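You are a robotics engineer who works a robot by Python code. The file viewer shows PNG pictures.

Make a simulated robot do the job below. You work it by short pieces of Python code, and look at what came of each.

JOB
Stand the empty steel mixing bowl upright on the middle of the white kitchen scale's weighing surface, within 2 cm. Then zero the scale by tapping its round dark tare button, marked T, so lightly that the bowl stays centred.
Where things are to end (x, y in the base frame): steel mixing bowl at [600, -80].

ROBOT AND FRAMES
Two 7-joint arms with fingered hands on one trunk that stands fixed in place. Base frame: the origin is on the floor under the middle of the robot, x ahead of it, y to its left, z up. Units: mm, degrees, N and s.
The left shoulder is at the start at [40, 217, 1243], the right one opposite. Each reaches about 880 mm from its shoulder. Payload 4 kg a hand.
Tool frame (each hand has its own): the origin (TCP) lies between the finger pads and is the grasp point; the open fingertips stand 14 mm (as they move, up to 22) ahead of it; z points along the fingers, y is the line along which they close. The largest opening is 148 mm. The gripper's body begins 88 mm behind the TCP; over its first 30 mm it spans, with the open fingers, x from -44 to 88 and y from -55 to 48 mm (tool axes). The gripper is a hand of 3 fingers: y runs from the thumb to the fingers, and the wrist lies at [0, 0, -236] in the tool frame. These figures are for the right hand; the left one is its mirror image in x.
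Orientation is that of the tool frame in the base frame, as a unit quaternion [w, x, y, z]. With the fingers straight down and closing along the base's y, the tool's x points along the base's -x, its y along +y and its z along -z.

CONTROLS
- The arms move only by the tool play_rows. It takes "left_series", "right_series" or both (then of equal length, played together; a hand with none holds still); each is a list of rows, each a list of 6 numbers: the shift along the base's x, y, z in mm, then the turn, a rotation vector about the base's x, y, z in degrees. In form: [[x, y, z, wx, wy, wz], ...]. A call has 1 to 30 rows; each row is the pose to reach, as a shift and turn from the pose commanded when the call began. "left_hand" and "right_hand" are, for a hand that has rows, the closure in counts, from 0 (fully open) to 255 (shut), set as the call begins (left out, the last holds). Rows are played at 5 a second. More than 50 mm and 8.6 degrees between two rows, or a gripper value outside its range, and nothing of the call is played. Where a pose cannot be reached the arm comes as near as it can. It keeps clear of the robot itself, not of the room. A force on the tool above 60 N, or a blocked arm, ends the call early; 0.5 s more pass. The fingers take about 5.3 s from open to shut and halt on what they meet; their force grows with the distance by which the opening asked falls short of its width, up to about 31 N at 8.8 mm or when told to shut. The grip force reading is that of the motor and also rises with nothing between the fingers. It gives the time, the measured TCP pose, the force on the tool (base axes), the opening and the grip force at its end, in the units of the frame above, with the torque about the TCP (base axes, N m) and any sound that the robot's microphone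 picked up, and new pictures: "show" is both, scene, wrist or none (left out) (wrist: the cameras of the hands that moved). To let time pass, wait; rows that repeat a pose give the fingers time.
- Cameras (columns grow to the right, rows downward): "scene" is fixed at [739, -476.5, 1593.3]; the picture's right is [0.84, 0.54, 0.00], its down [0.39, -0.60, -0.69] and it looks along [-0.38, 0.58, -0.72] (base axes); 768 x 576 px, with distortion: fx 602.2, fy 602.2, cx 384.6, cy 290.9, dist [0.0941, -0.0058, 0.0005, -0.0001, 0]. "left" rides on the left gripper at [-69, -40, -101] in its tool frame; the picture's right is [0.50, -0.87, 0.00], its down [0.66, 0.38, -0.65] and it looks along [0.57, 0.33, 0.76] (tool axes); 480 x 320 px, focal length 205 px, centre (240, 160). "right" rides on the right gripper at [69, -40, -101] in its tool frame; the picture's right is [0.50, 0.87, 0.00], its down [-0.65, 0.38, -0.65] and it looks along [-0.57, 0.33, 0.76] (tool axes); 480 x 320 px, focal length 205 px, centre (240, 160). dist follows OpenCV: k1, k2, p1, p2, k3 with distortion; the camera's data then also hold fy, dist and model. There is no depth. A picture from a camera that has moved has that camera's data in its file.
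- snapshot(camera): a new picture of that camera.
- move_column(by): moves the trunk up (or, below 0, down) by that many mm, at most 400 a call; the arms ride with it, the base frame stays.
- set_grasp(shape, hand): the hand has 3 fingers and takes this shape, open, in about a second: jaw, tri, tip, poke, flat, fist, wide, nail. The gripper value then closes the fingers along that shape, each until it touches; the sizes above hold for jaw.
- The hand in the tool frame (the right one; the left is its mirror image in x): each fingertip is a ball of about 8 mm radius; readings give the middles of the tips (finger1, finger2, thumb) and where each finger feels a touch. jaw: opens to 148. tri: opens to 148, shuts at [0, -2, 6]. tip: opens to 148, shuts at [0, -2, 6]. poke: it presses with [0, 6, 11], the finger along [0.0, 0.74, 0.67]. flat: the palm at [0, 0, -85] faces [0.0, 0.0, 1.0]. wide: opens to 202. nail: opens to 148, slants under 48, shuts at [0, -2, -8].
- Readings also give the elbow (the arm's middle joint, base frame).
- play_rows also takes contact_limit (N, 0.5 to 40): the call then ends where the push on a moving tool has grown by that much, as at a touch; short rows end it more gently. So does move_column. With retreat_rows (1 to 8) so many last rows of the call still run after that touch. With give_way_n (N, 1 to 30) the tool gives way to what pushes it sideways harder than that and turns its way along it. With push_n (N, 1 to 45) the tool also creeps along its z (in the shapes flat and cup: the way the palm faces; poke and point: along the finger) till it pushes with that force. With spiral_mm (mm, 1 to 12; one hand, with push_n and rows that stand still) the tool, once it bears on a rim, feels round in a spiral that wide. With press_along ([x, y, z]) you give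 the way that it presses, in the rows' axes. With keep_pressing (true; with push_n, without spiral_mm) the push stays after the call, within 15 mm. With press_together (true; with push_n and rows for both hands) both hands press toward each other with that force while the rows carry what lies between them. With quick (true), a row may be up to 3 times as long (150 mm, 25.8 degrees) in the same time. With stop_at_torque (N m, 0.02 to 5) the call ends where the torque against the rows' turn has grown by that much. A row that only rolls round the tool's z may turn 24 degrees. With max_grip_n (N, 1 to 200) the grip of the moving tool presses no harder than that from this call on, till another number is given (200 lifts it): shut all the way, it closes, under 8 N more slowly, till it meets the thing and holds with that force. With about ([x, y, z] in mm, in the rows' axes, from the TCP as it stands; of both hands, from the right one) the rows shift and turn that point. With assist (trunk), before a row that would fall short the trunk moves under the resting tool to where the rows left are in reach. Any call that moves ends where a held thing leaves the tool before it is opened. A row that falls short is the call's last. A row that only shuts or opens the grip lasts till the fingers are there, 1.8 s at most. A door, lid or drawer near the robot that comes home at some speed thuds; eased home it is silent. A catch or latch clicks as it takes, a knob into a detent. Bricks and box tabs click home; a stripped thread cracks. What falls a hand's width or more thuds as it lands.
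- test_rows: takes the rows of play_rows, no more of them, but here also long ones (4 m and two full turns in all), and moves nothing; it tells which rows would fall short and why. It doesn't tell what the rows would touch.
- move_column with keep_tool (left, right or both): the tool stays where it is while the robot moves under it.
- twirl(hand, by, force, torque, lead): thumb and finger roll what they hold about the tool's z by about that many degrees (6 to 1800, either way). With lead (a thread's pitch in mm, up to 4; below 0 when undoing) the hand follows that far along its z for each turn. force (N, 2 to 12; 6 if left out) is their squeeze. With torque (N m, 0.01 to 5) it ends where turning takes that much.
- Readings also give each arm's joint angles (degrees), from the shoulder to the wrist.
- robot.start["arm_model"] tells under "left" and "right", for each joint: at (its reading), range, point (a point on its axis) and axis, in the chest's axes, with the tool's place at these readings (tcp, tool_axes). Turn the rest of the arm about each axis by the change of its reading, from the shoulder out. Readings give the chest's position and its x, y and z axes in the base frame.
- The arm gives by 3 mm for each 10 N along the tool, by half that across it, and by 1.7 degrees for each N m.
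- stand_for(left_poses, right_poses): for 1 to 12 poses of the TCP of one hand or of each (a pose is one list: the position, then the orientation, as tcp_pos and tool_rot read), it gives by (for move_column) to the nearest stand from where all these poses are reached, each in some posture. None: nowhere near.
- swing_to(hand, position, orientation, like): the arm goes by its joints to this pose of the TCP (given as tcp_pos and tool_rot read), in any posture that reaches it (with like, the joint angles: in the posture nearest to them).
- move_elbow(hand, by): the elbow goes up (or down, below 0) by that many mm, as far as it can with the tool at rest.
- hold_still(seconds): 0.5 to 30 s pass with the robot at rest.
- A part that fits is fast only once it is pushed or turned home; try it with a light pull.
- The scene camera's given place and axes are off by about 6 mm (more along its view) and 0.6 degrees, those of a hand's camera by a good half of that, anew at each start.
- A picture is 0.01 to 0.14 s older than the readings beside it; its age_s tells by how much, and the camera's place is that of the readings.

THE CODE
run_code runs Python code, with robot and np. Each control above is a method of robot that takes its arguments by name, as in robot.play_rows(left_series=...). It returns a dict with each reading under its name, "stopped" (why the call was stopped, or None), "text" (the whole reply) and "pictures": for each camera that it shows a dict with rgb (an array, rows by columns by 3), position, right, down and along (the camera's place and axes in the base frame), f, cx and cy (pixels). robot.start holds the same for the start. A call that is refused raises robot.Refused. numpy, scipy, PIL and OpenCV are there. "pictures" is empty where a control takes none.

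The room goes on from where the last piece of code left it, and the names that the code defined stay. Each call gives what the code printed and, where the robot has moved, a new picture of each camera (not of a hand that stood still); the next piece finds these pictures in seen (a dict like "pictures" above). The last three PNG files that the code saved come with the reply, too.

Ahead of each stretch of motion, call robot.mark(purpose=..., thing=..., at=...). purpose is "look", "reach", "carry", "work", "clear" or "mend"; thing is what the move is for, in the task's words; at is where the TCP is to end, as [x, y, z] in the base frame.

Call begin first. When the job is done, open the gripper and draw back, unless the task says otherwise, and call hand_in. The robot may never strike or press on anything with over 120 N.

Request:
begin()

```text
The code runs in /workdir/runs/start0.
t: 0.0
left_tcp_pos: [440.3, 222.2, 1110.6]
left_tool_rot: [-0.001, -0.001, 1.0, 0.0]
left_contact_force: [-0.2, 0.9, -1.1]
left_torque: [-0.01, 0.01, 0.0]
left_grip_width: 148.2
left_grasp_force: 0.2
left_shape: jaw
left_fingertips: [[-71.3, 40.9, 6.3], [71.1, 41.3, 6.6], [0.2, -81.5, 5.8]]
left_joint angles: [100.2, 47.0, -83.2, 113.7, -121.5, 124.5, -65.3]
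left_elbow: [306.5, 463.2, 1297.9]
right_tcp_pos: [354.1, -144.6, 1195.6]
right_tool_rot: [-0.001, 0.0, 1.0, 0.0]
right_contact_force: [-0.2, 0.2, -0.3]
right_torque: [-0.01, -0.04, 0.0]
right_grip_width: 147.9
right_grasp_force: 0.0
right_shape: jaw
right_fingertips: [[70.6, 40.8, 6.7], [-71.7, 40.0, 5.8], [0.6, -82.7, 6.4]]
right_joint angles: [104.6, 35.5, -67.4, 122.5, -115.6, 139.3, 130.6]
right_elbow: [343.1, -404.8, 1332.8]
trunk travel left (down, up): [-413.0, 93.0]
chest position: [4.5, 0.4, 1241.2]
chest axes: [[1.0, 0.0004, -0.0043], [-0.0004, 1.0, -0.0004], [0.0043, 0.0004, 1.0]]
at 0 s; pictures: scene, right, left
```

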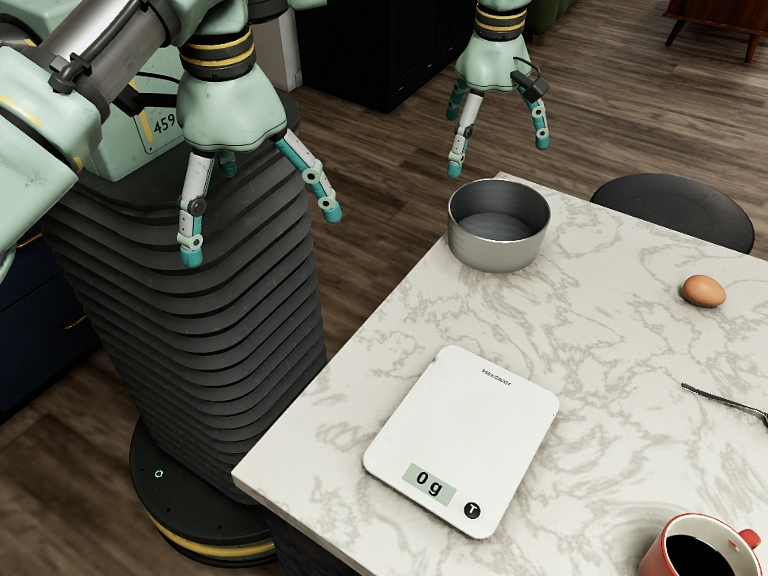

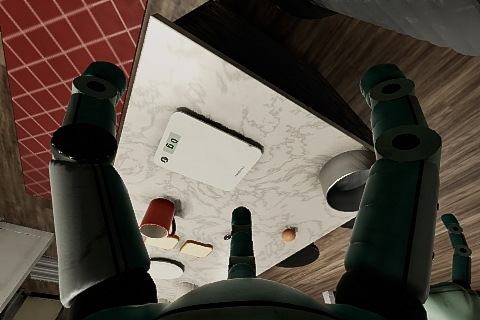

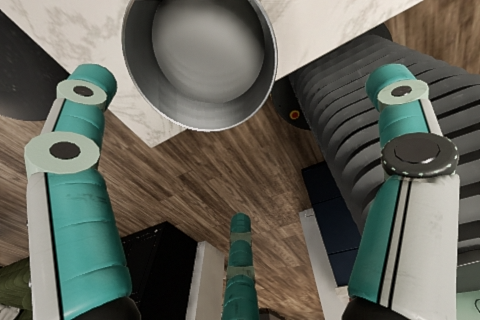

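```python
import numpy as np, cv2
from PIL import Image
S=robot.start
print(S.keys())
for k,p in S['pictures'].items():
    print(k,{a:(b if a!='rgb' else b.shape) for a,b in p.items()})
    Image.fromarray(p['rgb']).resize((p['rgb'].shape[1]*2,p['rgb'].shape[0]*2),Image.LANCZOS).save(f'{k}0.png')
print(S['arm_model'])
```

```text
dict_keys(['stopped', 'text', 't', 'left_tcp_pos', 'left_tool_rot', 'left_contact_force', 'left_torque', 'left_grip_width', 'left_grasp_force', 'left_shape', 'left_fingertips', 'left_joint angles', 'left_elbow', 'right_tcp_pos', 'right_tool_rot', 'right_contact_force', 'right_torque', 'right_grip_width', 'right_grasp_force', 'right_shape', 'right_fingertips', 'right_joint angles', 'right_elbow', 'trunk travel left (down, up)', 'chest position', 'chest axes', 'pictures', 'arm_model'])
scene {'position': array([ 739. , -476.5, 1593.3]), 'right': array([0.8392, 0.5438, 0.    ]), 'down': array([ 0.3912, -0.6037, -0.6946]), 'along': array([-0.3778,  0.5829, -0.7194]), 'f': 602.2, 'cx': 384.6, 'cy': 290.9, 'fy': 602.2, 'dist': array([ 0.0941, -0.0058,  0.0005, -0.0001,  0.    ]), 'model': 'radial', 'age_s': 0.064, 'rgb': (576, 768, 3)}
right {'position': array([ 285. , -183.9, 1299.3]), 'right': array([-0.5004,  0.8658,  0.0013]), 'down': array([0.6564, 0.3784, 0.6528]), 'along': array([ 0.5647,  0.3274, -0.7576]), 'f': 205.0, 'cx': 240.0, 'cy': 160.0, 'age_s': 0.021, 'rgb': (320, 480, 3)}
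left {'position': array([ 508.5,  183.5, 1210.8]), 'right': array([-0.4996, -0.8663,  0.0014]), 'down': array([-0.6548,  0.3786,  0.6542]), 'along': array([-0.5672,  0.3259, -0.7564]), 'f': 205.0, 'cx': 240.0, 'cy': 160.0, 'age_s': 0.035, 'rgb': (320, 480, 3)}
{'left': {'at': [100.19, 47.02, -83.2, 113.7, -121.46, 124.5, -65.32], 'range': [[-66.0, 170.0], [-23.0, 147.0], [-147.0, 147.0], [2.0, 144.0], [-164.0, 164.0], [-164.0, 164.0], [-172.0, 172.0]], 'point': [[34.7, 146.0, 1.0], [34.7, 216.1, 1.1], [108.1, 296.3, 14.6], [300.4, 462.9, 53.7], [359.7, 393.6, 75.8], [428.6, 221.0, 109.3], [429.0, 221.0, 54.3]], 'axis': [[0.0, -1.0, -0.0004], [-0.1811, -0.0004, 0.9835], [-0.6705, -0.7315, -0.1238], [0.265, -0.0803, -0.9609], [-0.365, 0.914, -0.1771], [0.3569, 0.7872, 0.5029], [-0.0074, -0.0001, 1.0]], 'slides': [False, False, False, False, False, False, False], 'tcp': [430.3, 221.0, -126.4], 'tool_axes': [[-1.0, -0.0011, -0.0074], [-0.0011, 1.0, 0.0001], [0.0074, 0.0001, -1.0]]}, 'right': {'at': [104.57, 35.46, -67.35, 122.48, -115.63, 139.29, 130.6], 'range': [[-66.0, 170.0], [-23.0, 147.0], [-147.0, 147.0], [2.0, 144.0], [-164.0, 164.0], [-164.0, 164.0], [-172.0, 172.0]], 'point': [[34.7, -146.9, 0.9], [34.7, -217.0, 0.9], [120.9, -280.6, 23.7], [334.9, -406.3, 92.2], [355.4, -324.9, 134.0], [342.4, -146.3, 194.0], [342.8, -146.2, 139.0]], 'axis': [[0.0, -1.0, -0.0004], [0.2557, 0.0003, -0.9667], [0.7874, -0.5802, 0.2081], [-0.452, -0.3139, 0.835], [-0.0692, 0.9456, 0.318], [-0.5597, 0.6576, -0.5043], [0.0077, 0.0003, -1.0]], 'slides': [False, False, False, False, False, False, False], 'tcp': [344.2, -146.2, -41.6], 'tool_axes': [[-1.0, 0.0, -0.0077], [0.0, 1.0, 0.0003], [0.0077, 0.0003, -1.0]]}}
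at 0 s; pictures: scene0.png, right0.png, left0.png
```

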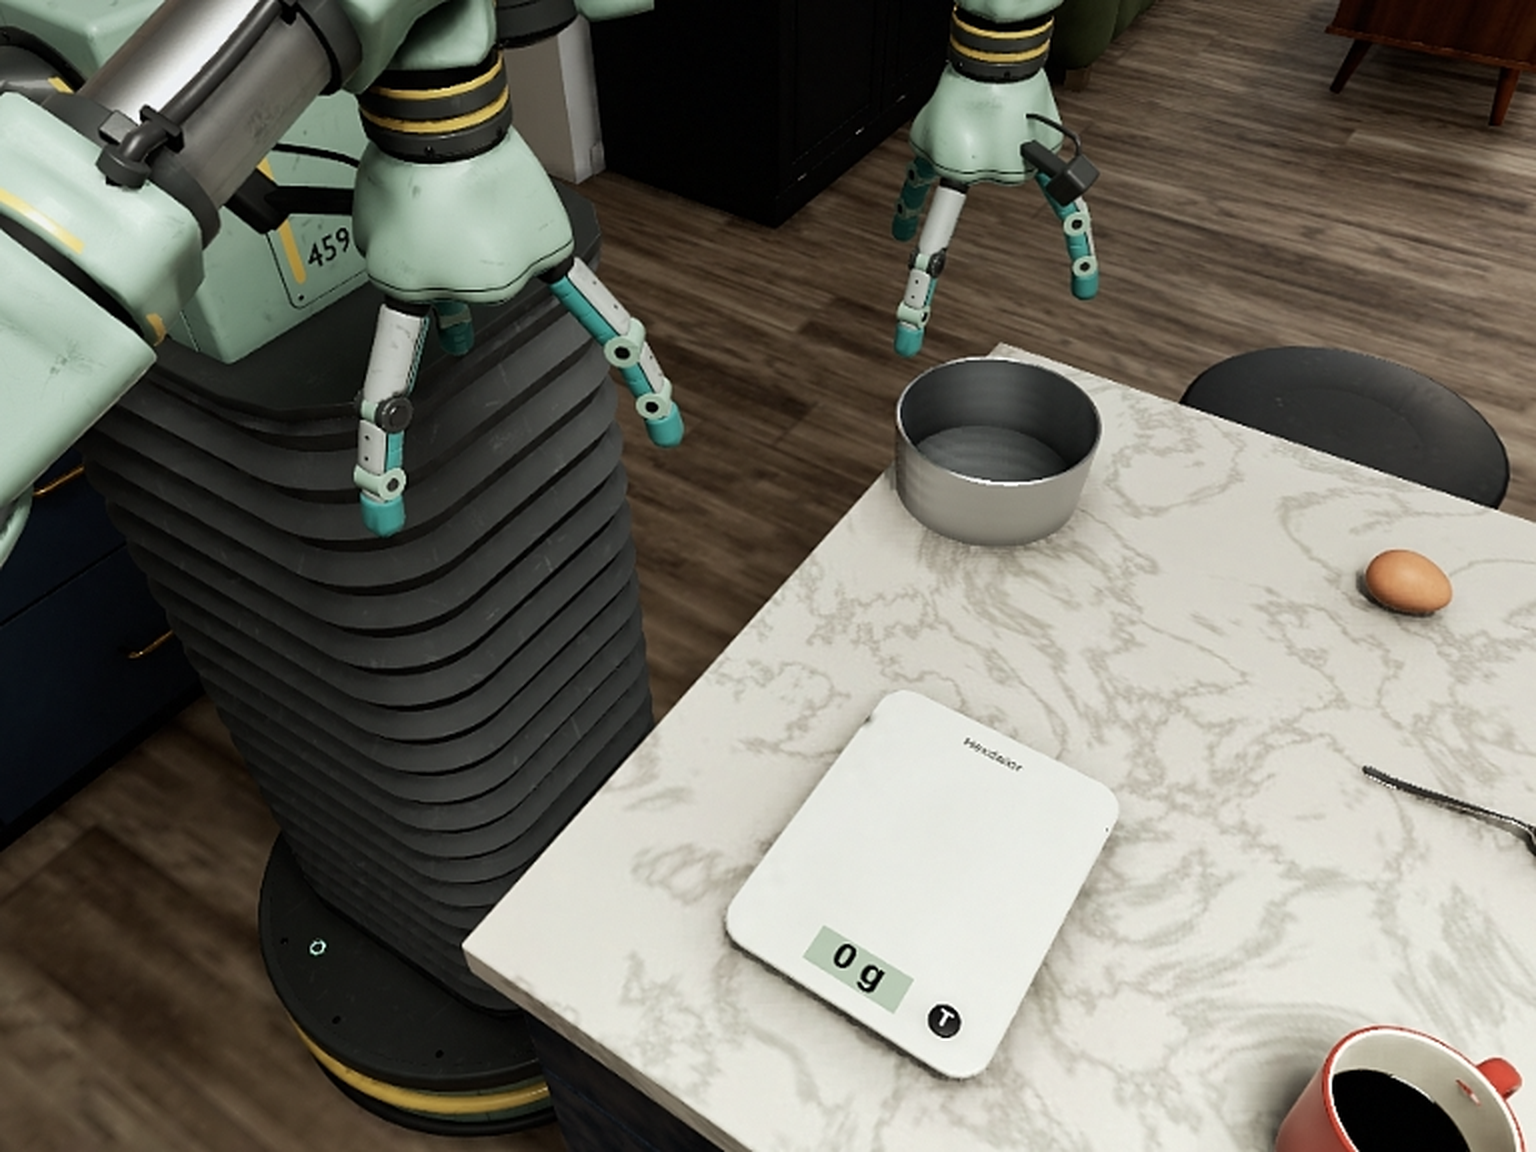

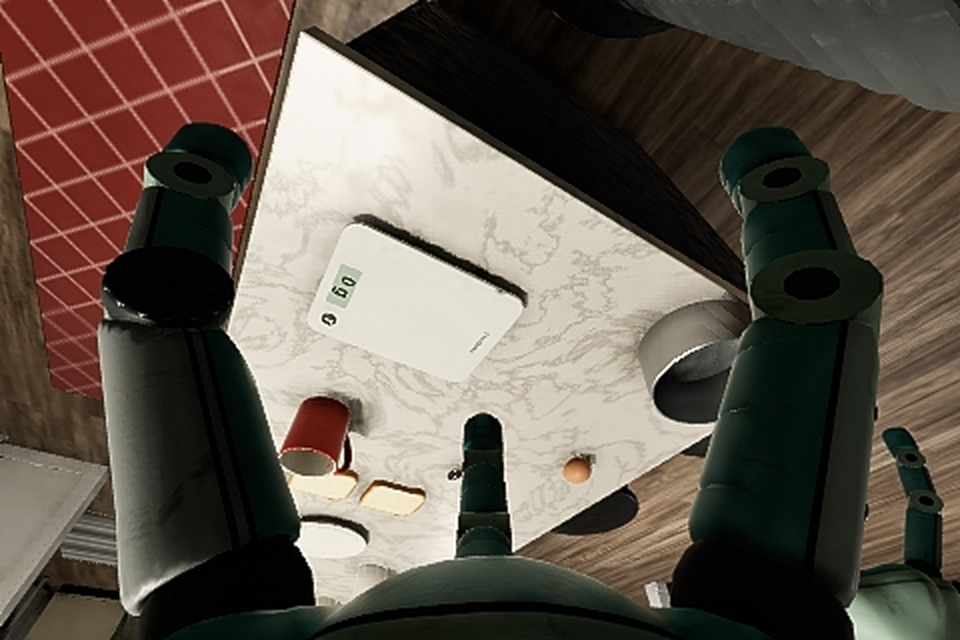

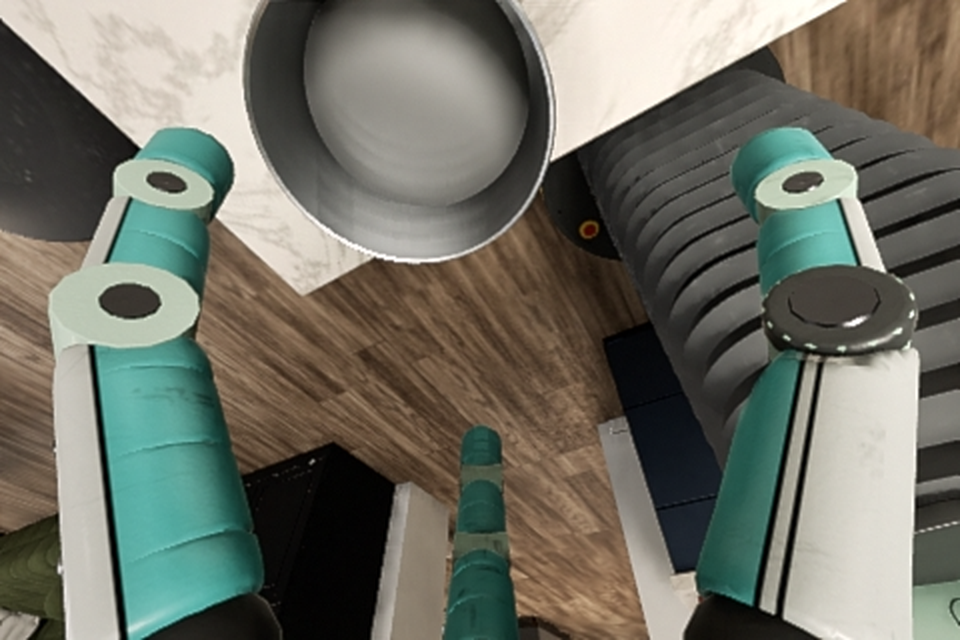

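```python
from scipy.optimize import least_squares
from scipy.spatial.transform import Rotation as Rot
def ray(p,u,v):
    if 'dist' in p:
        K=np.array([[p['f'],0,p['cx']],[0,p.get('fy',p['f']),p['cy']],[0,0,1]])
        x,y=cv2.undistortPoints(np.array([[[u,v]]],float),K,np.array(p['dist'],float))[0,0]
    else:
        x,y=(u-p['cx'])/p['f'],(v-p['cy'])/p['f']
    d=np.array(p['right'])*x+np.array(p['down'])*y+np.array(p['along'])
    return np.array(p['position'],float),d/np.linalg.norm(d)
def proj(p,P):
    P=np.atleast_2d(np.array(P,float))-p['position']
    c=np.stack([P@p['right'],P@p['down'],P@p['along']],1)
    x,y=c[:,0]/c[:,2],c[:,1]/c[:,2]
    if 'dist' in p:
        k1,k2,p1,p2,k3=p['dist'];r2=x*x+y*y;m=1+k1*r2+k2*r2**2+k3*r2**3
        x,y=x*m+2*p1*x*y+p2*(r2+2*x*x),y*m+p1*(r2+2*y*y)+2*p2*x*y
    return np.stack([x*p['f']+p['cx'],y*p.get('fy',p['f'])+p['cy']],1)
def onz(p,u,v,z):
    o,d=ray(p,u,v);return o+d*(z-o[2])/d[2]
def tri(*obs):
    A=np.zeros((3,3));b=np.zeros(3);R=[ray(*o) for o in obs]
    for o,d in R:
        M=np.eye(3)-np.outer(d,d);A+=M;b+=M@o
    X=np.linalg.solve(A,b)
    return X.round(1),[round(float(np.linalg.norm(np.cross(X-o,d))),1) for o,d in R]
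def crop(p,box,s,name,pts=None):
    im=Image.fromarray(p['rgb']).crop(box);im=im.resize((im.width*s,im.height*s),Image.BICUBIC)
    a=np.array(im)
    if pts is not None:
        for u,v in pts: cv2.circle(a,(int(round((u+.5-box[0])*s)),int(round((v+.5-box[1])*s))),2,(255,0,0),-1)
    Image.fromarray(a).save(name)
P0=S['pictures'];sc,rc,lc=P0['scene'],P0['right'],P0['left']
print('T',tri((sc,472,510.3),(rc,164.2,159.3)))
print('corner near right',tri((sc,231.5,472),(rc,151,14.5)))
print('corner near left',tri((sc,500,171.5),(lc,151.5,147.5)))
print('egg',tri((sc,704,290.5),(rc,288.5,235)))
print('logo',tri((sc,496,377),(rc,239.5,171.5)))
crop(sc,(420,150,580,290),6,'a.png');crop(sc,(340,330,580,550),5,'b.png');crop(rc,(140,90,280,200),7,'c.png')
```

```text
T (array([ 656.5, -176.2,  925.4]), [5.5, 5.5])
corner near right (array([ 387.9, -281.8,  909.9]), [3.8, 3.8])
corner near left (array([416.4, 392.6, 964.8]), [4.0, 4.0])
egg (array([791.4, 316.6, 923. ]), [8.5, 8.5])
logo (array([601.6,   2.7, 925.7]), [6.6, 6.6])
at 0 s; pictures: a.png, b.png, c.png
```

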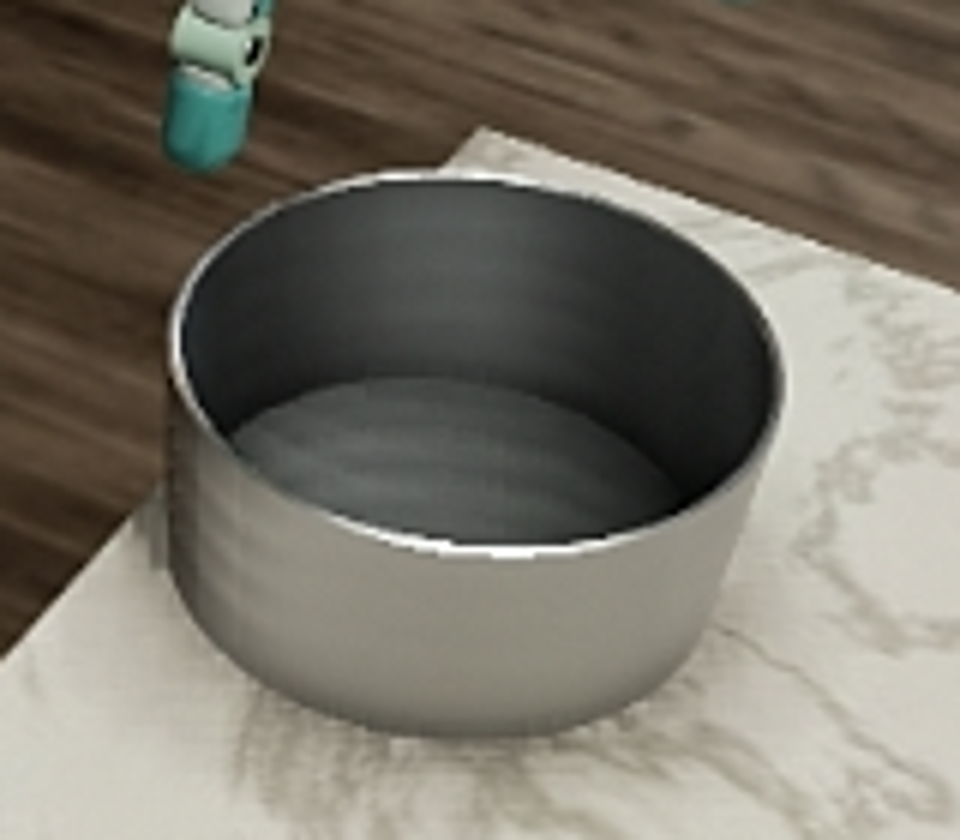

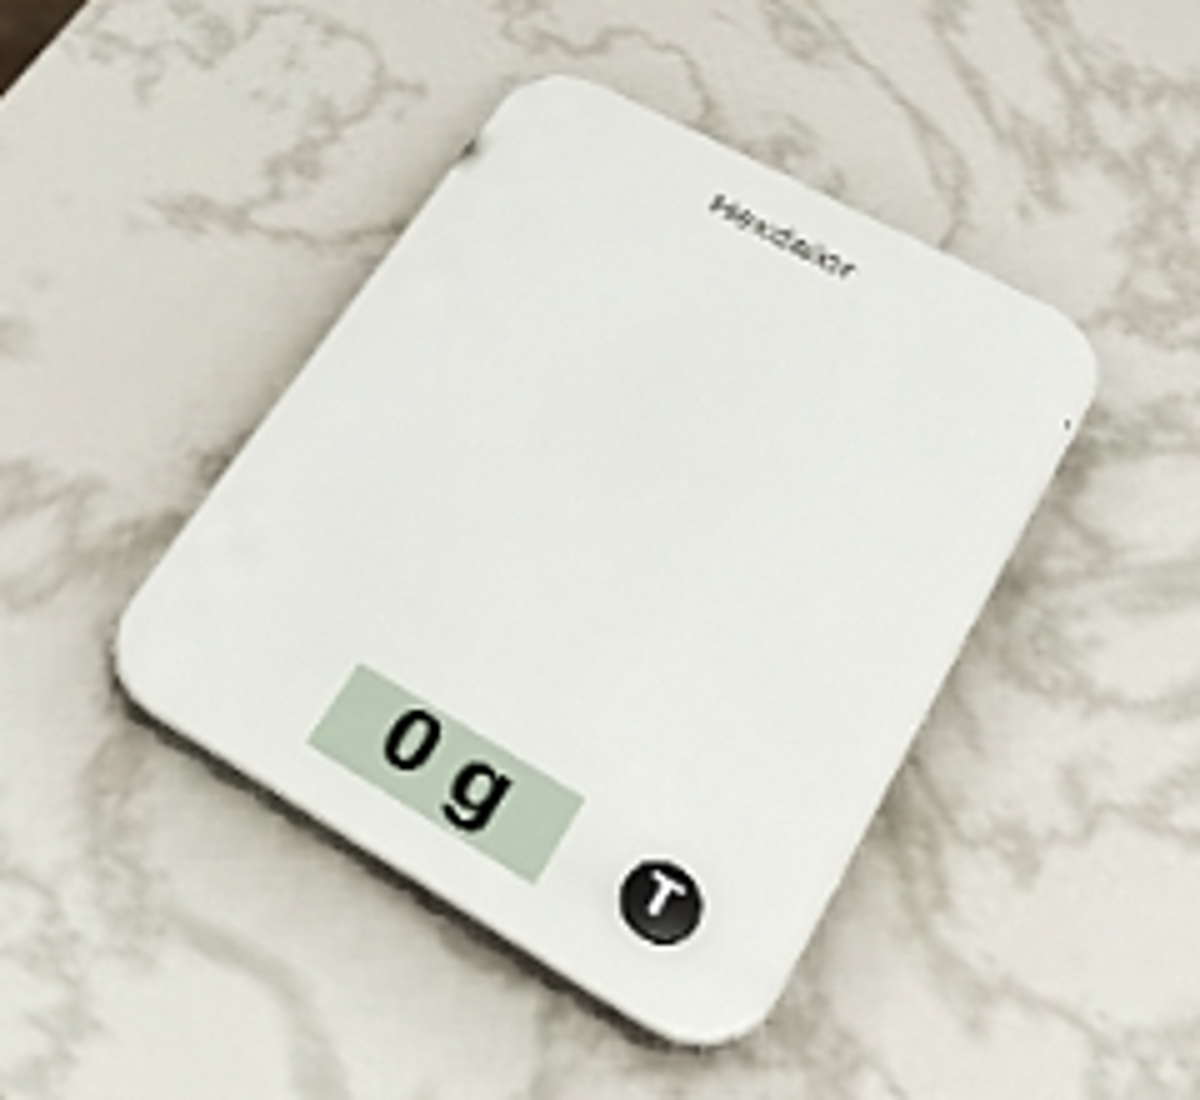

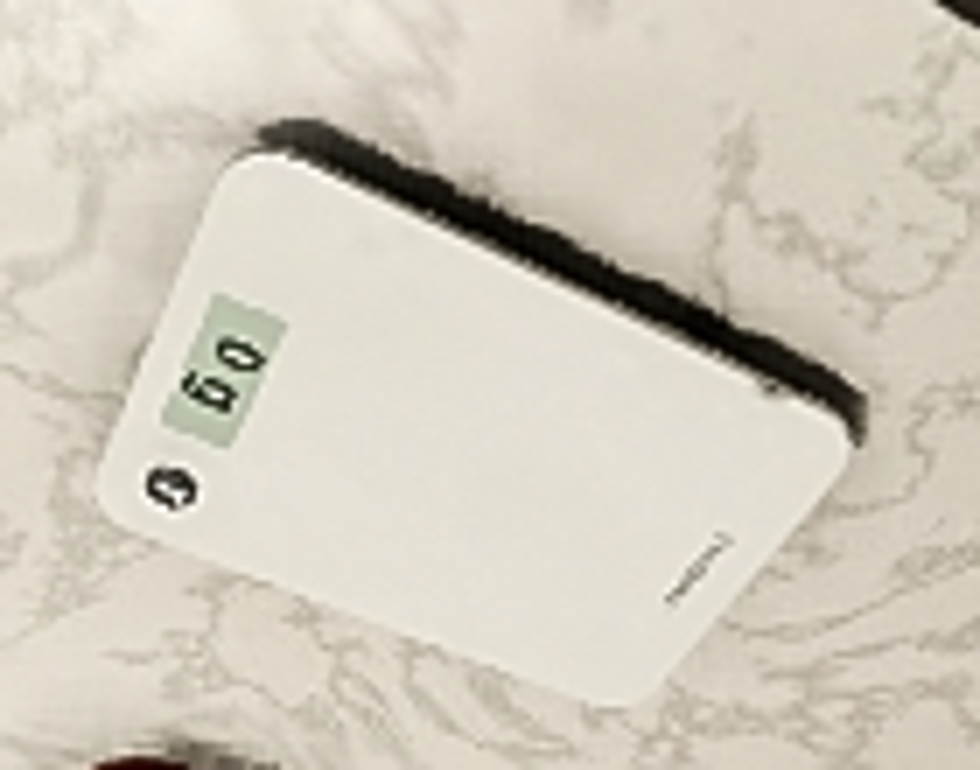

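```python
def Rq(q): return Rot.from_quat([q[1],q[2],q[3],q[0]])
def tips(r,h): return np.array(r[h+'_tcp_pos'])+Rq(r[h+'_tool_rot']).apply(np.array(r[h+'_fingertips']))
TL,TR=tips(S,'left'),tips(S,'right')
print(TL,TR)
print(proj(sc,TL),proj(sc,TR),proj(rc,TL),proj(rc,TR),proj(lc,TL))
crop(sc,(430,80,570,190),7,'a.png',proj(sc,TL));crop(sc,(170,150,350,280),6,'b.png',proj(sc,TR));crop(lc,(100,0,300,160),6,'c.png')
```

```text
[[ 511.50531499  263.24250531 1104.15749469]
 [ 369.10448459  263.35770448 1104.14229552]
 [ 440.2514005   140.6997514  1104.8002486 ]] [[ 283.48674121 -103.8        1189.04121326]
 [ 425.78825661 -104.6        1189.65661174]
 [ 353.48720121 -227.3        1189.2012128 ]]
[[532.5197723  153.88174795]
 [445.02713736 125.51853504]
 [446.8996831  180.74989309]] [[224.08923751 181.54206046]
 [326.13897486 226.59578428]
 [188.00181054 269.42508899]] [[372.83564881 252.50441509]
 [446.87060123 218.21085492]
 [361.99052064 218.72313711]] [[371.70266714  79.69512995]
 [237.89593455 215.28665897]
 [103.19605127  77.63991176]] [[101.8361914   78.85214704]
 [240.34424699 217.09120681]
 [378.7496992   80.18021191]]
at 0 s; pictures: a.png, b.png, c.png
```

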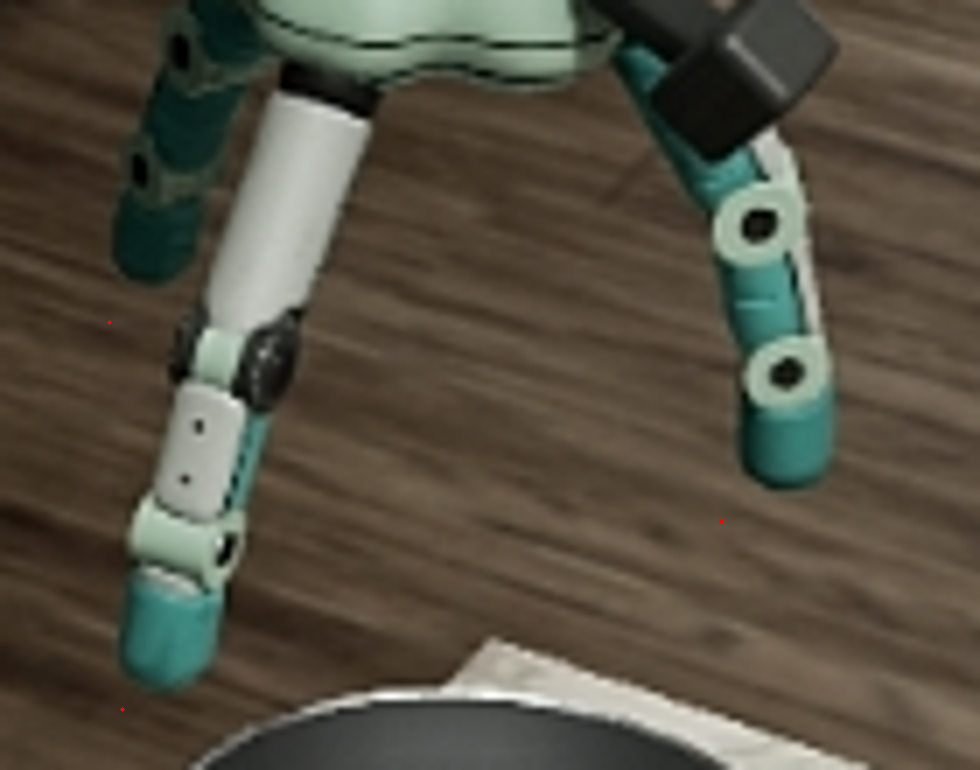

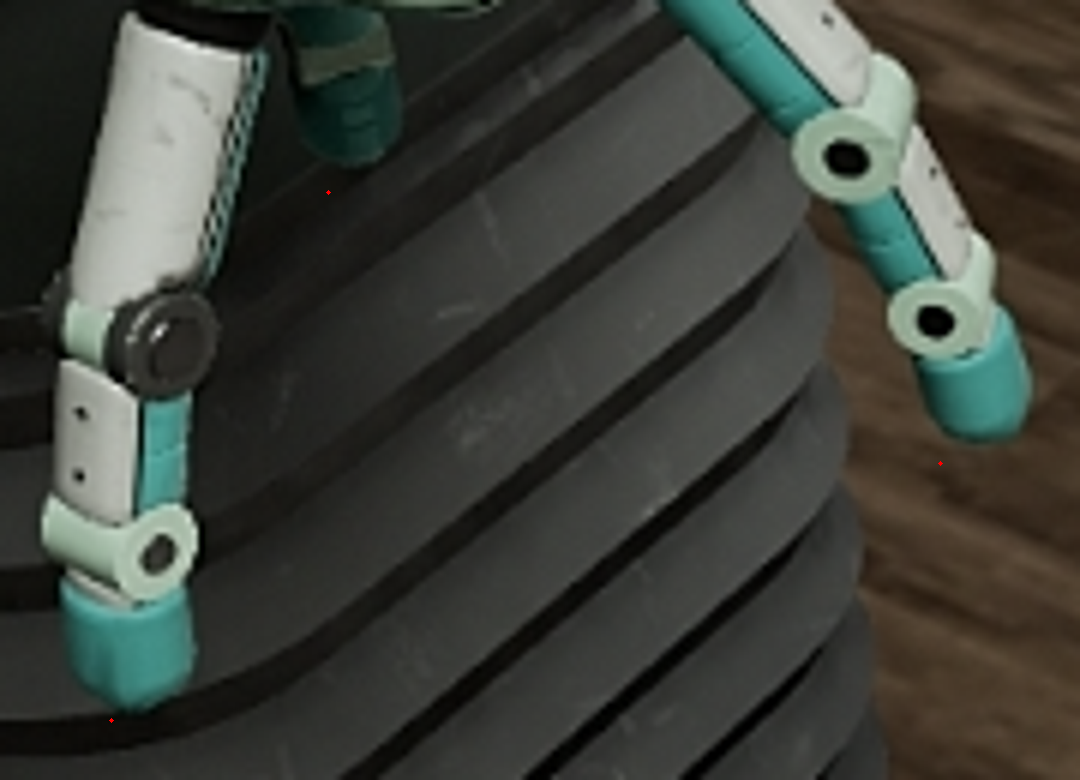

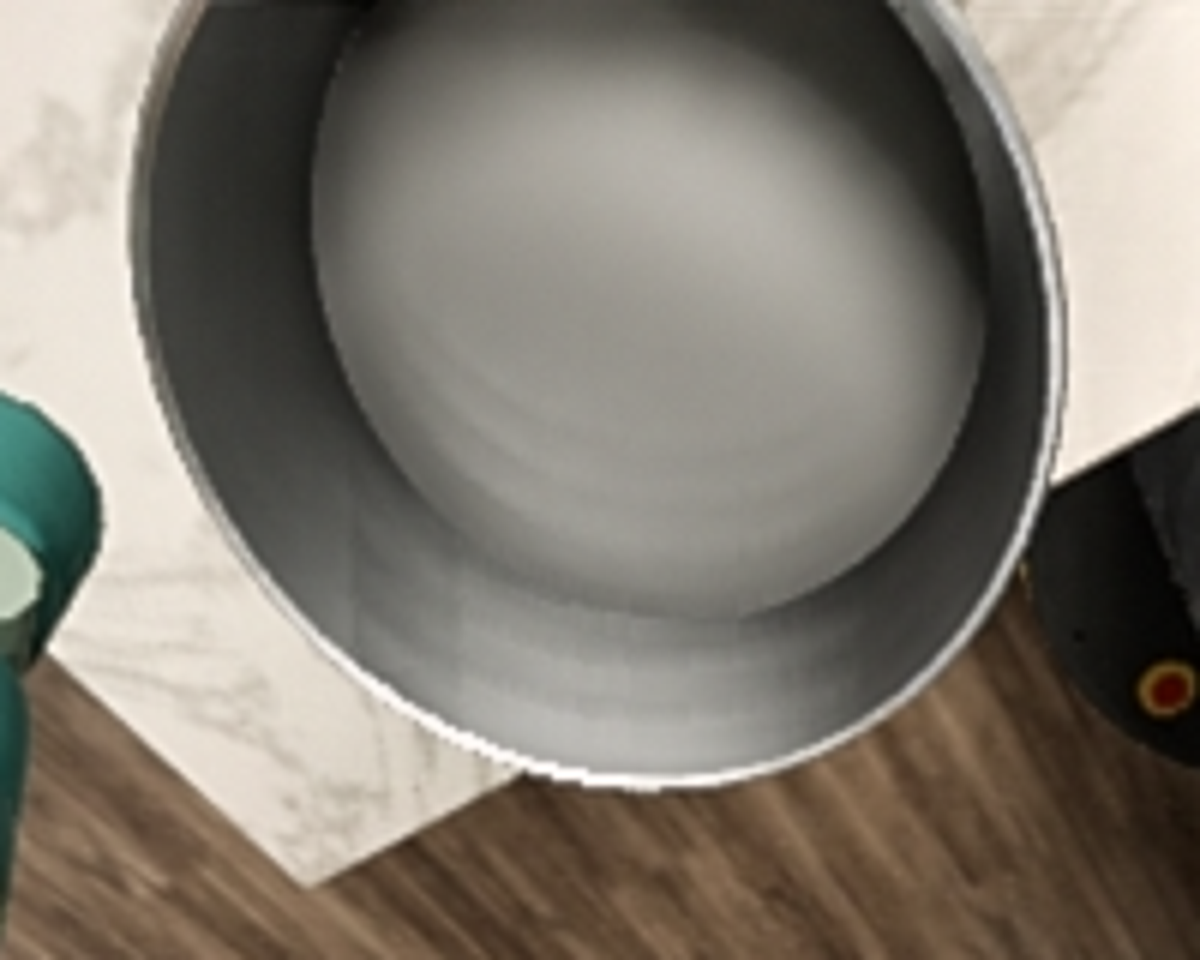

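```python
def C(box,s,pts): return np.array(pts,float)/s+np.array(box[:2])
def adj(p,e):
    q=dict(p);R=Rot.from_rotvec(np.radians(e[3:6]))
    q['position']=np.array(p['position'])+e[:3]
    for k in('right','down','along'): q[k]=R.apply(p[k])
    return q
tl_s=C((430,80),7,[(787,451),(153,247),(165,648)]);tr_s=C((170,150),6,[(351,122),(977,393),(129,658)])
rim_s=C((420,150),6,[(169,340),(200,262),(280,200),(420,169),(540,180),(660,221),(750,292),(787,375),(765,455),(690,518),(600,548),(500,557),(400,543),(300,505),(220,447),(180,390)])
bot_s=C((420,150),6,[(180,600),(240,672),(330,720),(450,739),(560,731),(650,690),(700,635)])
inb_s=C((420,150),6,[(232,432),(300,393),(410,375),(520,390),(620,435),(688,500)])
rim_l=C((100,0),6,[(182,0),(140,110),(127,230),(145,370),(205,520),(290,645),(400,725),(520,778),(650,793),(780,772),(900,712),(1000,605),(1052,480),(1069,360),(1050,210),(1000,80),(955,0)])
inb_l=C((100,0),6,[(345,45),(311,200),(335,360),(420,500),(570,598),(740,617),(860,560),(950,450),(987,300),(965,150),(890,10)])
scale_s=C((340,330),5,[(661,902),(359,662),(586,798),(536,885),(306,741),(783,238),(470,152)])
scale_r=C((140,90),7,[(172,488),(215,292),(290,322),(230,450),(160,425),(700,570),(771,387)])
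cnt_s=np.array([(231.5,472.3),(430+492/7,80+638/7)]);cR=np.array([151,14.5]);cL=C((100,0),6,[(308,888)])[0]
# points on counter's near edge (top)
edge_s=np.array([(300,395.5),(420,150+660/6)]);edge_l=np.array([(100+1200/6,405/6),(422,0.5),(100+520/6,775/6)]);edge_r=np.array([(370,149)])
crop(rc,(130,0,390,230),4,'a.png');crop(rc,(300,130,400,230),9,'b.png');crop(sc,(220,300,420,520),5,'c.png')
```

```text
at 0 s; pictures: a.png, b.png, c.png
```

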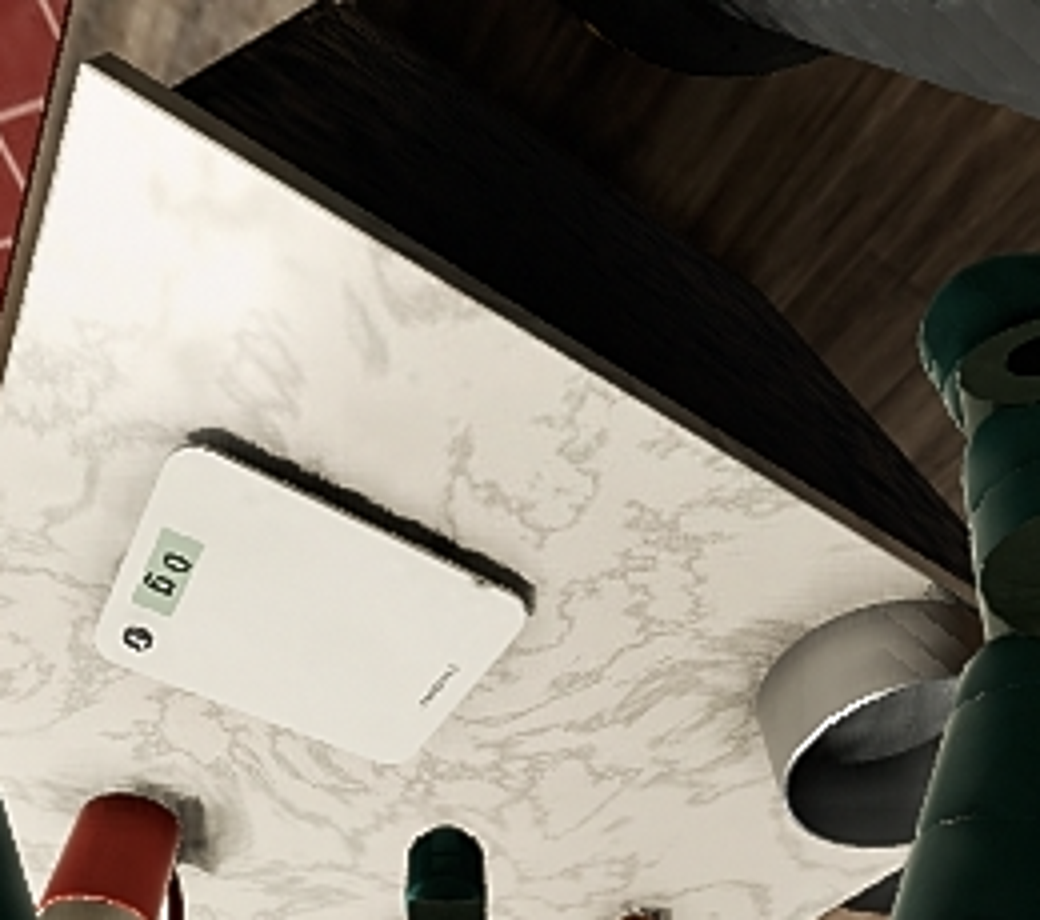

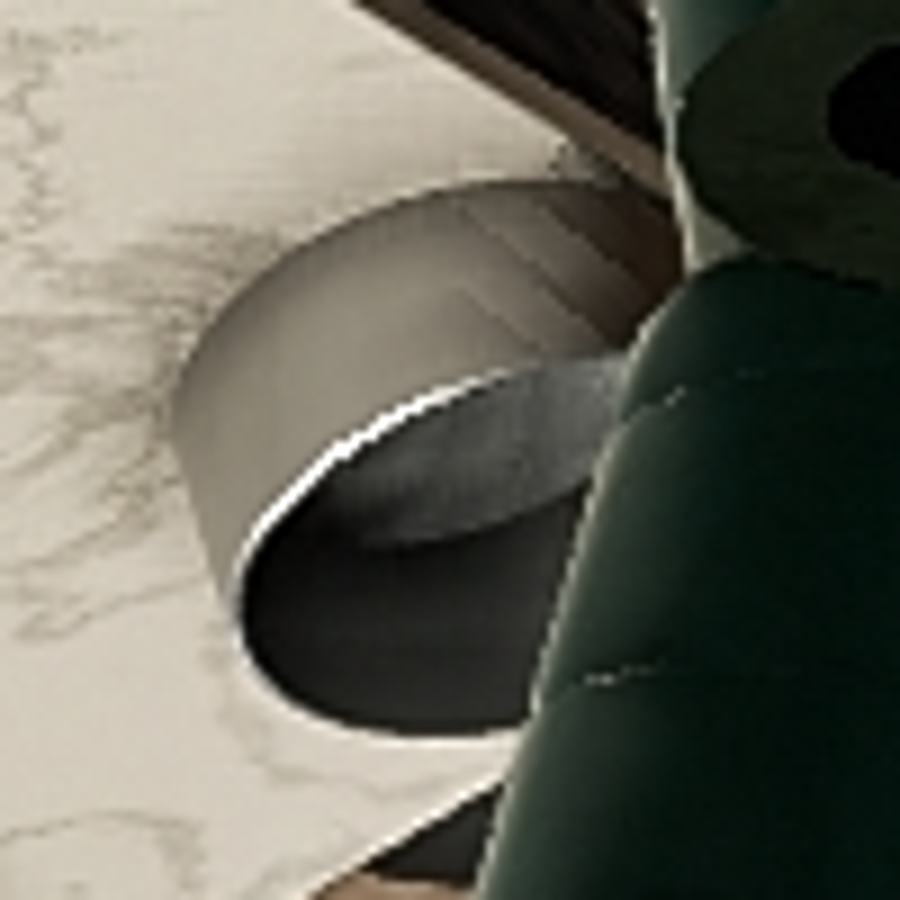

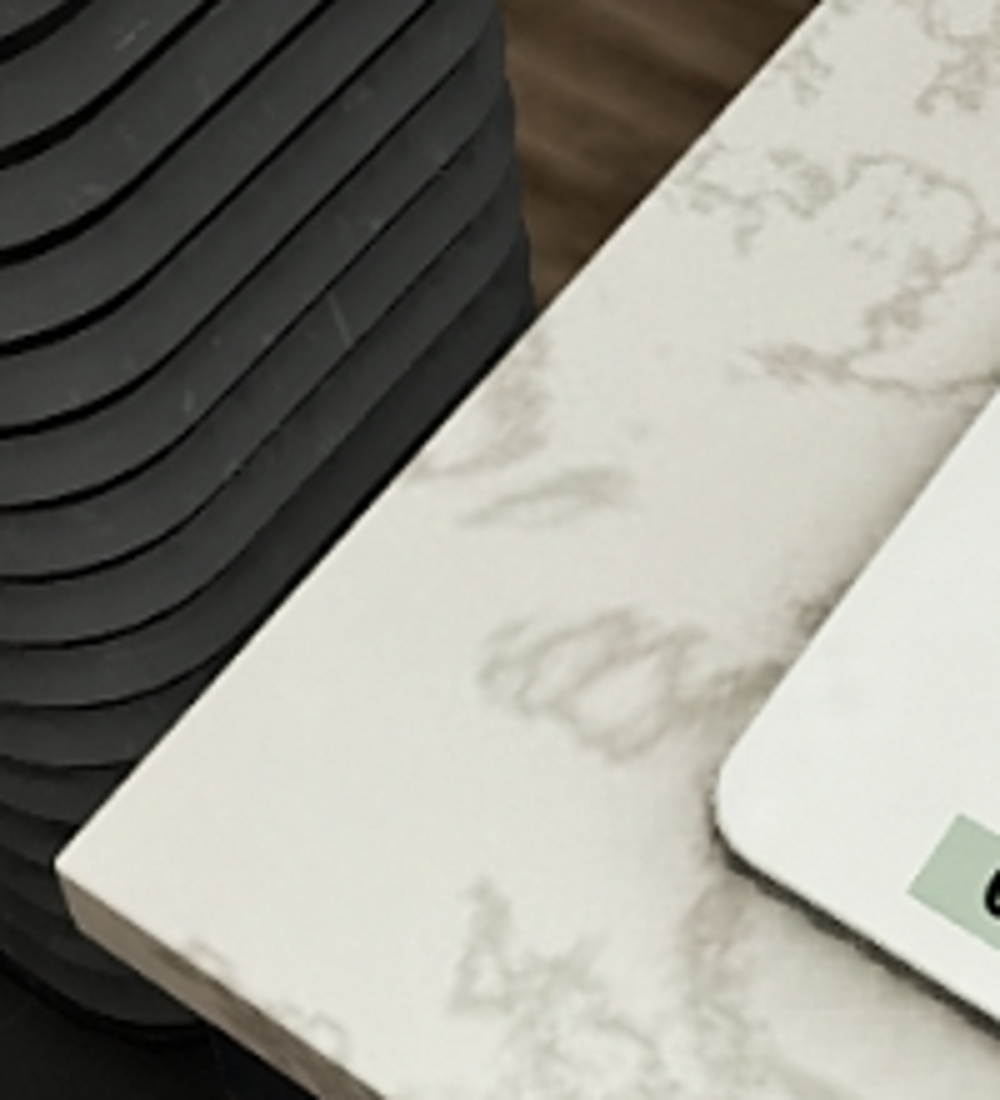

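```python
rim_r=C((300,130),9,[(500,365),(400,402),(320,455),(255,525),(232,600),(262,680),(340,730),(440,742),(515,734)])
bot_r=C((300,130),9,[(176,395),(230,305),(320,235),(420,194),(520,180),(610,184)])
cR_s=C((220,300),5,[(54,863)])[0];cR_r=C((130,0),4,[(82,62)])[0];cL_s=cnt_s[1];cL_l=cL
edge_s=C((220,300),5,[(820,0),(532,325),(300,584)]);edge_r=C((130,0),4,[(930,582),(500,318)])
def unpack(x): return adj(sc,x[0:6]),adj(rc,x[6:12]),adj(lc,x[12:18])
def res(x):
    s,r,l=unpack(x);bx,by,zr,rr,rb,zc,zs,ri,zi=x[18:27];R=[]
    R+=list(x[0:3]/5)+list(x[3:6]/.5)+list(x[6:9]/2.5)+list(x[9:12]/.3)+list(x[12:15]/2.5)+list(x[15:18]/.3)
    R+=list((proj(s,TL)-tl_s).ravel()/1.2)+list((proj(s,TR)-tr_s).ravel()/1.5)
    def circ(p,pts,z,rad,w): return [(np.linalg.norm(onz(p,u,v,z)[:2]-[bx,by])-rad)/w for u,v in pts]
    R+=circ(s,rim_s,zr,rr,1)+circ(l,rim_l,zr,rr,.8)+circ(r,rim_r,zr,rr,2)
    R+=circ(s,bot_s,zc,rb,1.5)+circ(r,bot_r,zc,rb,2.5)+circ(s,inb_s,zi,ri,1.5)+circ(l,inb_l,zi,ri,1.2)
    for a,b in zip(scale_s,scale_r): R+=list((onz(s,*a,zs)-onz(r,*b,zs))[:2]/1.5)
    A=onz(s,*cR_s,zc);B=onz(s,*cL_s,zc)
    R+=list((A-onz(r,*cR_r,zc))[:2]/1.2)+list((B-onz(l,*cL_l,zc))[:2]/2)
    n=np.cross(B-A,[0,0,1]);n/=np.linalg.norm(n)
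    for p,E in((s,edge_s),(r,edge_r),(l,edge_l)): R+=[(onz(p,u,v,zc)-A)@n/1.5 for u,v in E]
    return np.array(R)
x0=np.r_[np.zeros(18),470,200,980,80,75,900,920,72,905]
f=least_squares(res,x0);X=f.x
cov=np.linalg.inv(f.jac.T@f.jac)
np.set_printoptions(precision=2,suppress=True,linewidth=150)
print(X[:18].reshape(3,6));print(X[18:],np.sqrt(np.diag(cov))[18:],f.cost,len(f.fun));print(f.fun)
s,r,l=unpack(X);zs=X[24];zc=X[23]
print([onz(s,*a,zs) for a in scale_s]);print(onz(s,*cR_s,zc),onz(s,*cL_s,zc))
# top view of scale
def topview(p,x0,x1,y0,y1,z,k,name,marks=()):
    xs=np.arange(x0,x1,1/k);ys=np.arange(y1,y0,-1/k);G=np.stack(list(np.meshgrid(xs,ys))+[np.full((len(ys),len(xs)),z)],-1)
    uv=(proj(p,G.reshape(-1,3))-.5).reshape(len(ys),len(xs),2).astype(np.float32)
    a=cv2.remap(p['rgb'],uv[...,0],uv[...,1],cv2.INTER_CUBIC)
    for mx,my,mr in marks: cv2.circle(a,(int((mx-x0)*k),int((y1-my)*k)),int(mr*k),(255,0,0),1)
    Image.fromarray(a).save(name)
topview(s,480,720,-220,60,zs,4,'a.png',[(600,-80,1),(600,-80,X[21])])
```

```text
[[-29.31  11.18 -32.56   0.23  -0.3   -0.54]
 [ 16.66  -2.3    2.59   0.33   0.27  -0.39]
 [  3.04 -16.21   4.6   -0.45   0.    -0.19]]
[474.57 230.54 999.9   75.99  72.   935.71 954.44  67.7  938.16] [1.14 2.31 1.85 0.43 1.07 2.27 2.35 0.65 2.33] 1762.583501164347 128
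[ -5.86   2.24  -6.51   0.47  -0.61  -1.08   6.67  -0.92   1.03   1.11   0.91  -1.32   1.22  -6.48   1.84  -1.49   0.01  -0.63   2.95  -0.29   1.19
  -0.19   3.09  -0.61  -3.2    0.18   0.85   1.61  -3.53   2.55  -0.19  -1.08   0.01   0.66   0.11   0.15  -0.57  -0.92  -1.06  -0.63  -0.14   0.76
   0.71   0.21  -0.06  -0.07  -0.79  -0.66  -0.7   -0.51   0.14   2.76   1.32   1.04  -0.63  -1.15  -0.55  -0.09  -0.58  -0.55  -0.79  -0.7    0.02
   0.24   1.44   1.6    1.67   0.94   0.61   1.53   1.41   0.81   0.21   1.13   1.33  -0.07  -0.16  -1.03  -1.37   0.77   0.48   0.3   -0.14  -0.86
  -0.62  -0.43   0.14   0.43   0.41   0.24   0.44   0.06  -0.44  -0.11  -0.34  -1.45  -0.32  -0.32   0.31   0.54   0.48   0.6    1.    -0.83   0.65
  14.04  38.24  -1.     1.62 -15.54 -36.28  -0.43   2.05  -0.18   1.75   0.11   0.63  -0.25   0.28   2.8   -0.78  -0.35  -0.41   1.16   0.06  -0.34
   0.28  -0.62]
[array([ 642.32, -184.  ,  954.44]), array([ 563.47, -172.05,  954.44]), array([ 619.27, -172.65,  954.44]), array([ 619.18, -194.84,  954.44]), array([ 563.16, -193.84,  954.44]), array([593.57, -18.76, 954.44]), array([516.43, -37.36, 954.44])]
[ 396.09 -280.15  935.71] [403.58 408.09 935.71]
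at 0 s; pictures: a.png
```

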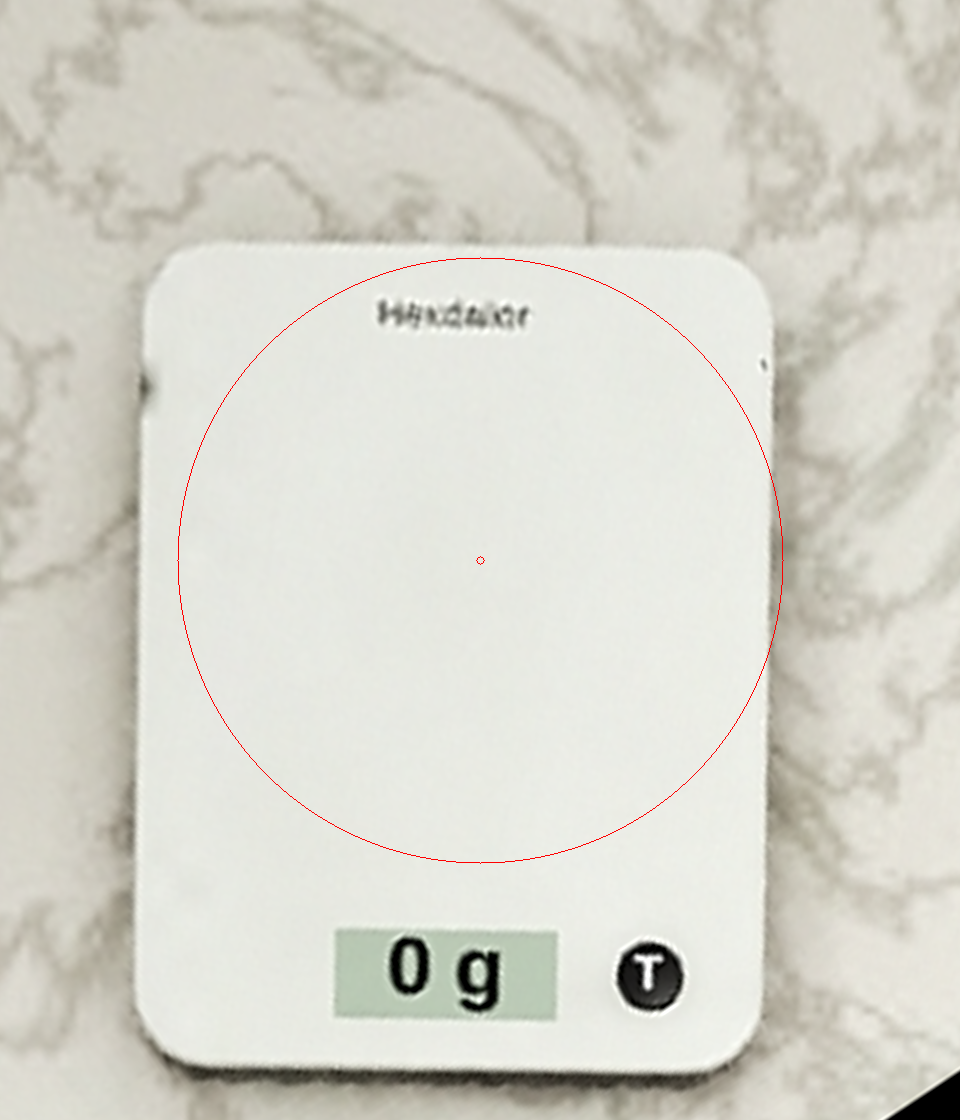

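```python
scale_r=C((140,90),7,[(172,488),(290,322),(230,450),(160,425),(215,292),(700,570),(771,387)])
f=least_squares(res,x0);X=f.x
cov=np.linalg.inv(f.jac.T@f.jac)
print(X[:18].reshape(3,6));print(X[18:],np.sqrt(np.diag(cov))[18:],f.cost,len(f.fun));print(f.fun)
s,r,l=unpack(X);zs=X[24];zc=X[23]
print([onz(s,*a,zs) for a in scale_s]);print(onz(s,*cR_s,zc),onz(s,*cL_s,zc))
topview(s,480,720,-220,60,zs,4,'a.png',[(600,-80,1),(600,-80,X[21])])
```

```text
[[-4.7   1.84 -8.4  -0.52 -0.19  0.4 ]
 [ 1.84 -1.26  1.8  -0.15 -0.05  0.1 ]
 [ 1.55  0.43 -4.08 -0.02 -0.01 -0.02]]
[470.65 253.06 979.22  80.24  74.71 908.55 926.78  72.05 912.38] [1.22 2.34 1.92 0.44 1.04 2.35 2.44 0.66 2.42] 25.165349896681448 128
[-0.94  0.37 -1.68 -1.04 -0.39  0.79  0.74 -0.51  0.72 -0.5  -0.17  0.34  0.62  0.17 -1.63 -0.05 -0.02 -0.07 -0.96  0.05  0.37  0.38  0.54 -0.85
  0.22  0.54 -0.42  0.94  0.6  -0.01 -0.17 -0.9   0.01  0.16 -0.6  -0.27 -0.33 -0.08 -0.08  0.01 -0.01  0.42  0.03 -0.59 -0.65 -0.32 -0.62 -0.59
 -0.72 -0.58  0.08  2.86  1.31  1.   -0.77 -1.25 -0.47  0.24 -0.06  0.14  0.03  0.2   0.99  0.38  1.05  0.72  0.39 -0.57 -0.83  0.42  0.56  0.12
  0.7   0.97  0.84 -0.55 -0.21 -0.49 -0.32 -0.09 -0.52 -0.41 -0.36 -0.52  0.33 -0.24  0.27  0.32  0.15  0.03  0.43  0.07 -0.33  0.17  0.01 -1.22
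 -0.22 -0.39  0.15  0.33  0.26  0.4  -0.61  0.28 -0.12  0.1   0.3   0.19 -0.4  -0.04 -0.8   0.33  1.06 -0.22  1.   -0.01  0.57 -0.82 -0.31  0.94
 -0.84 -0.38 -0.44  0.91 -0.01 -0.3  -0.01 -0.1 ]
[array([ 655.42, -180.96,  926.78]), array([ 570.13, -169.45,  926.78]), array([ 630.37, -169.17,  926.78]), array([ 630.62, -192.97,  926.78]), array([ 570.1 , -192.84,  926.78]), array([600.37,  -5.13, 926.78]), array([517.59, -26.18, 926.78])]
[ 391.41 -289.32  908.55] [392.33 440.05 908.55]
at 0 s; pictures: a.png
```

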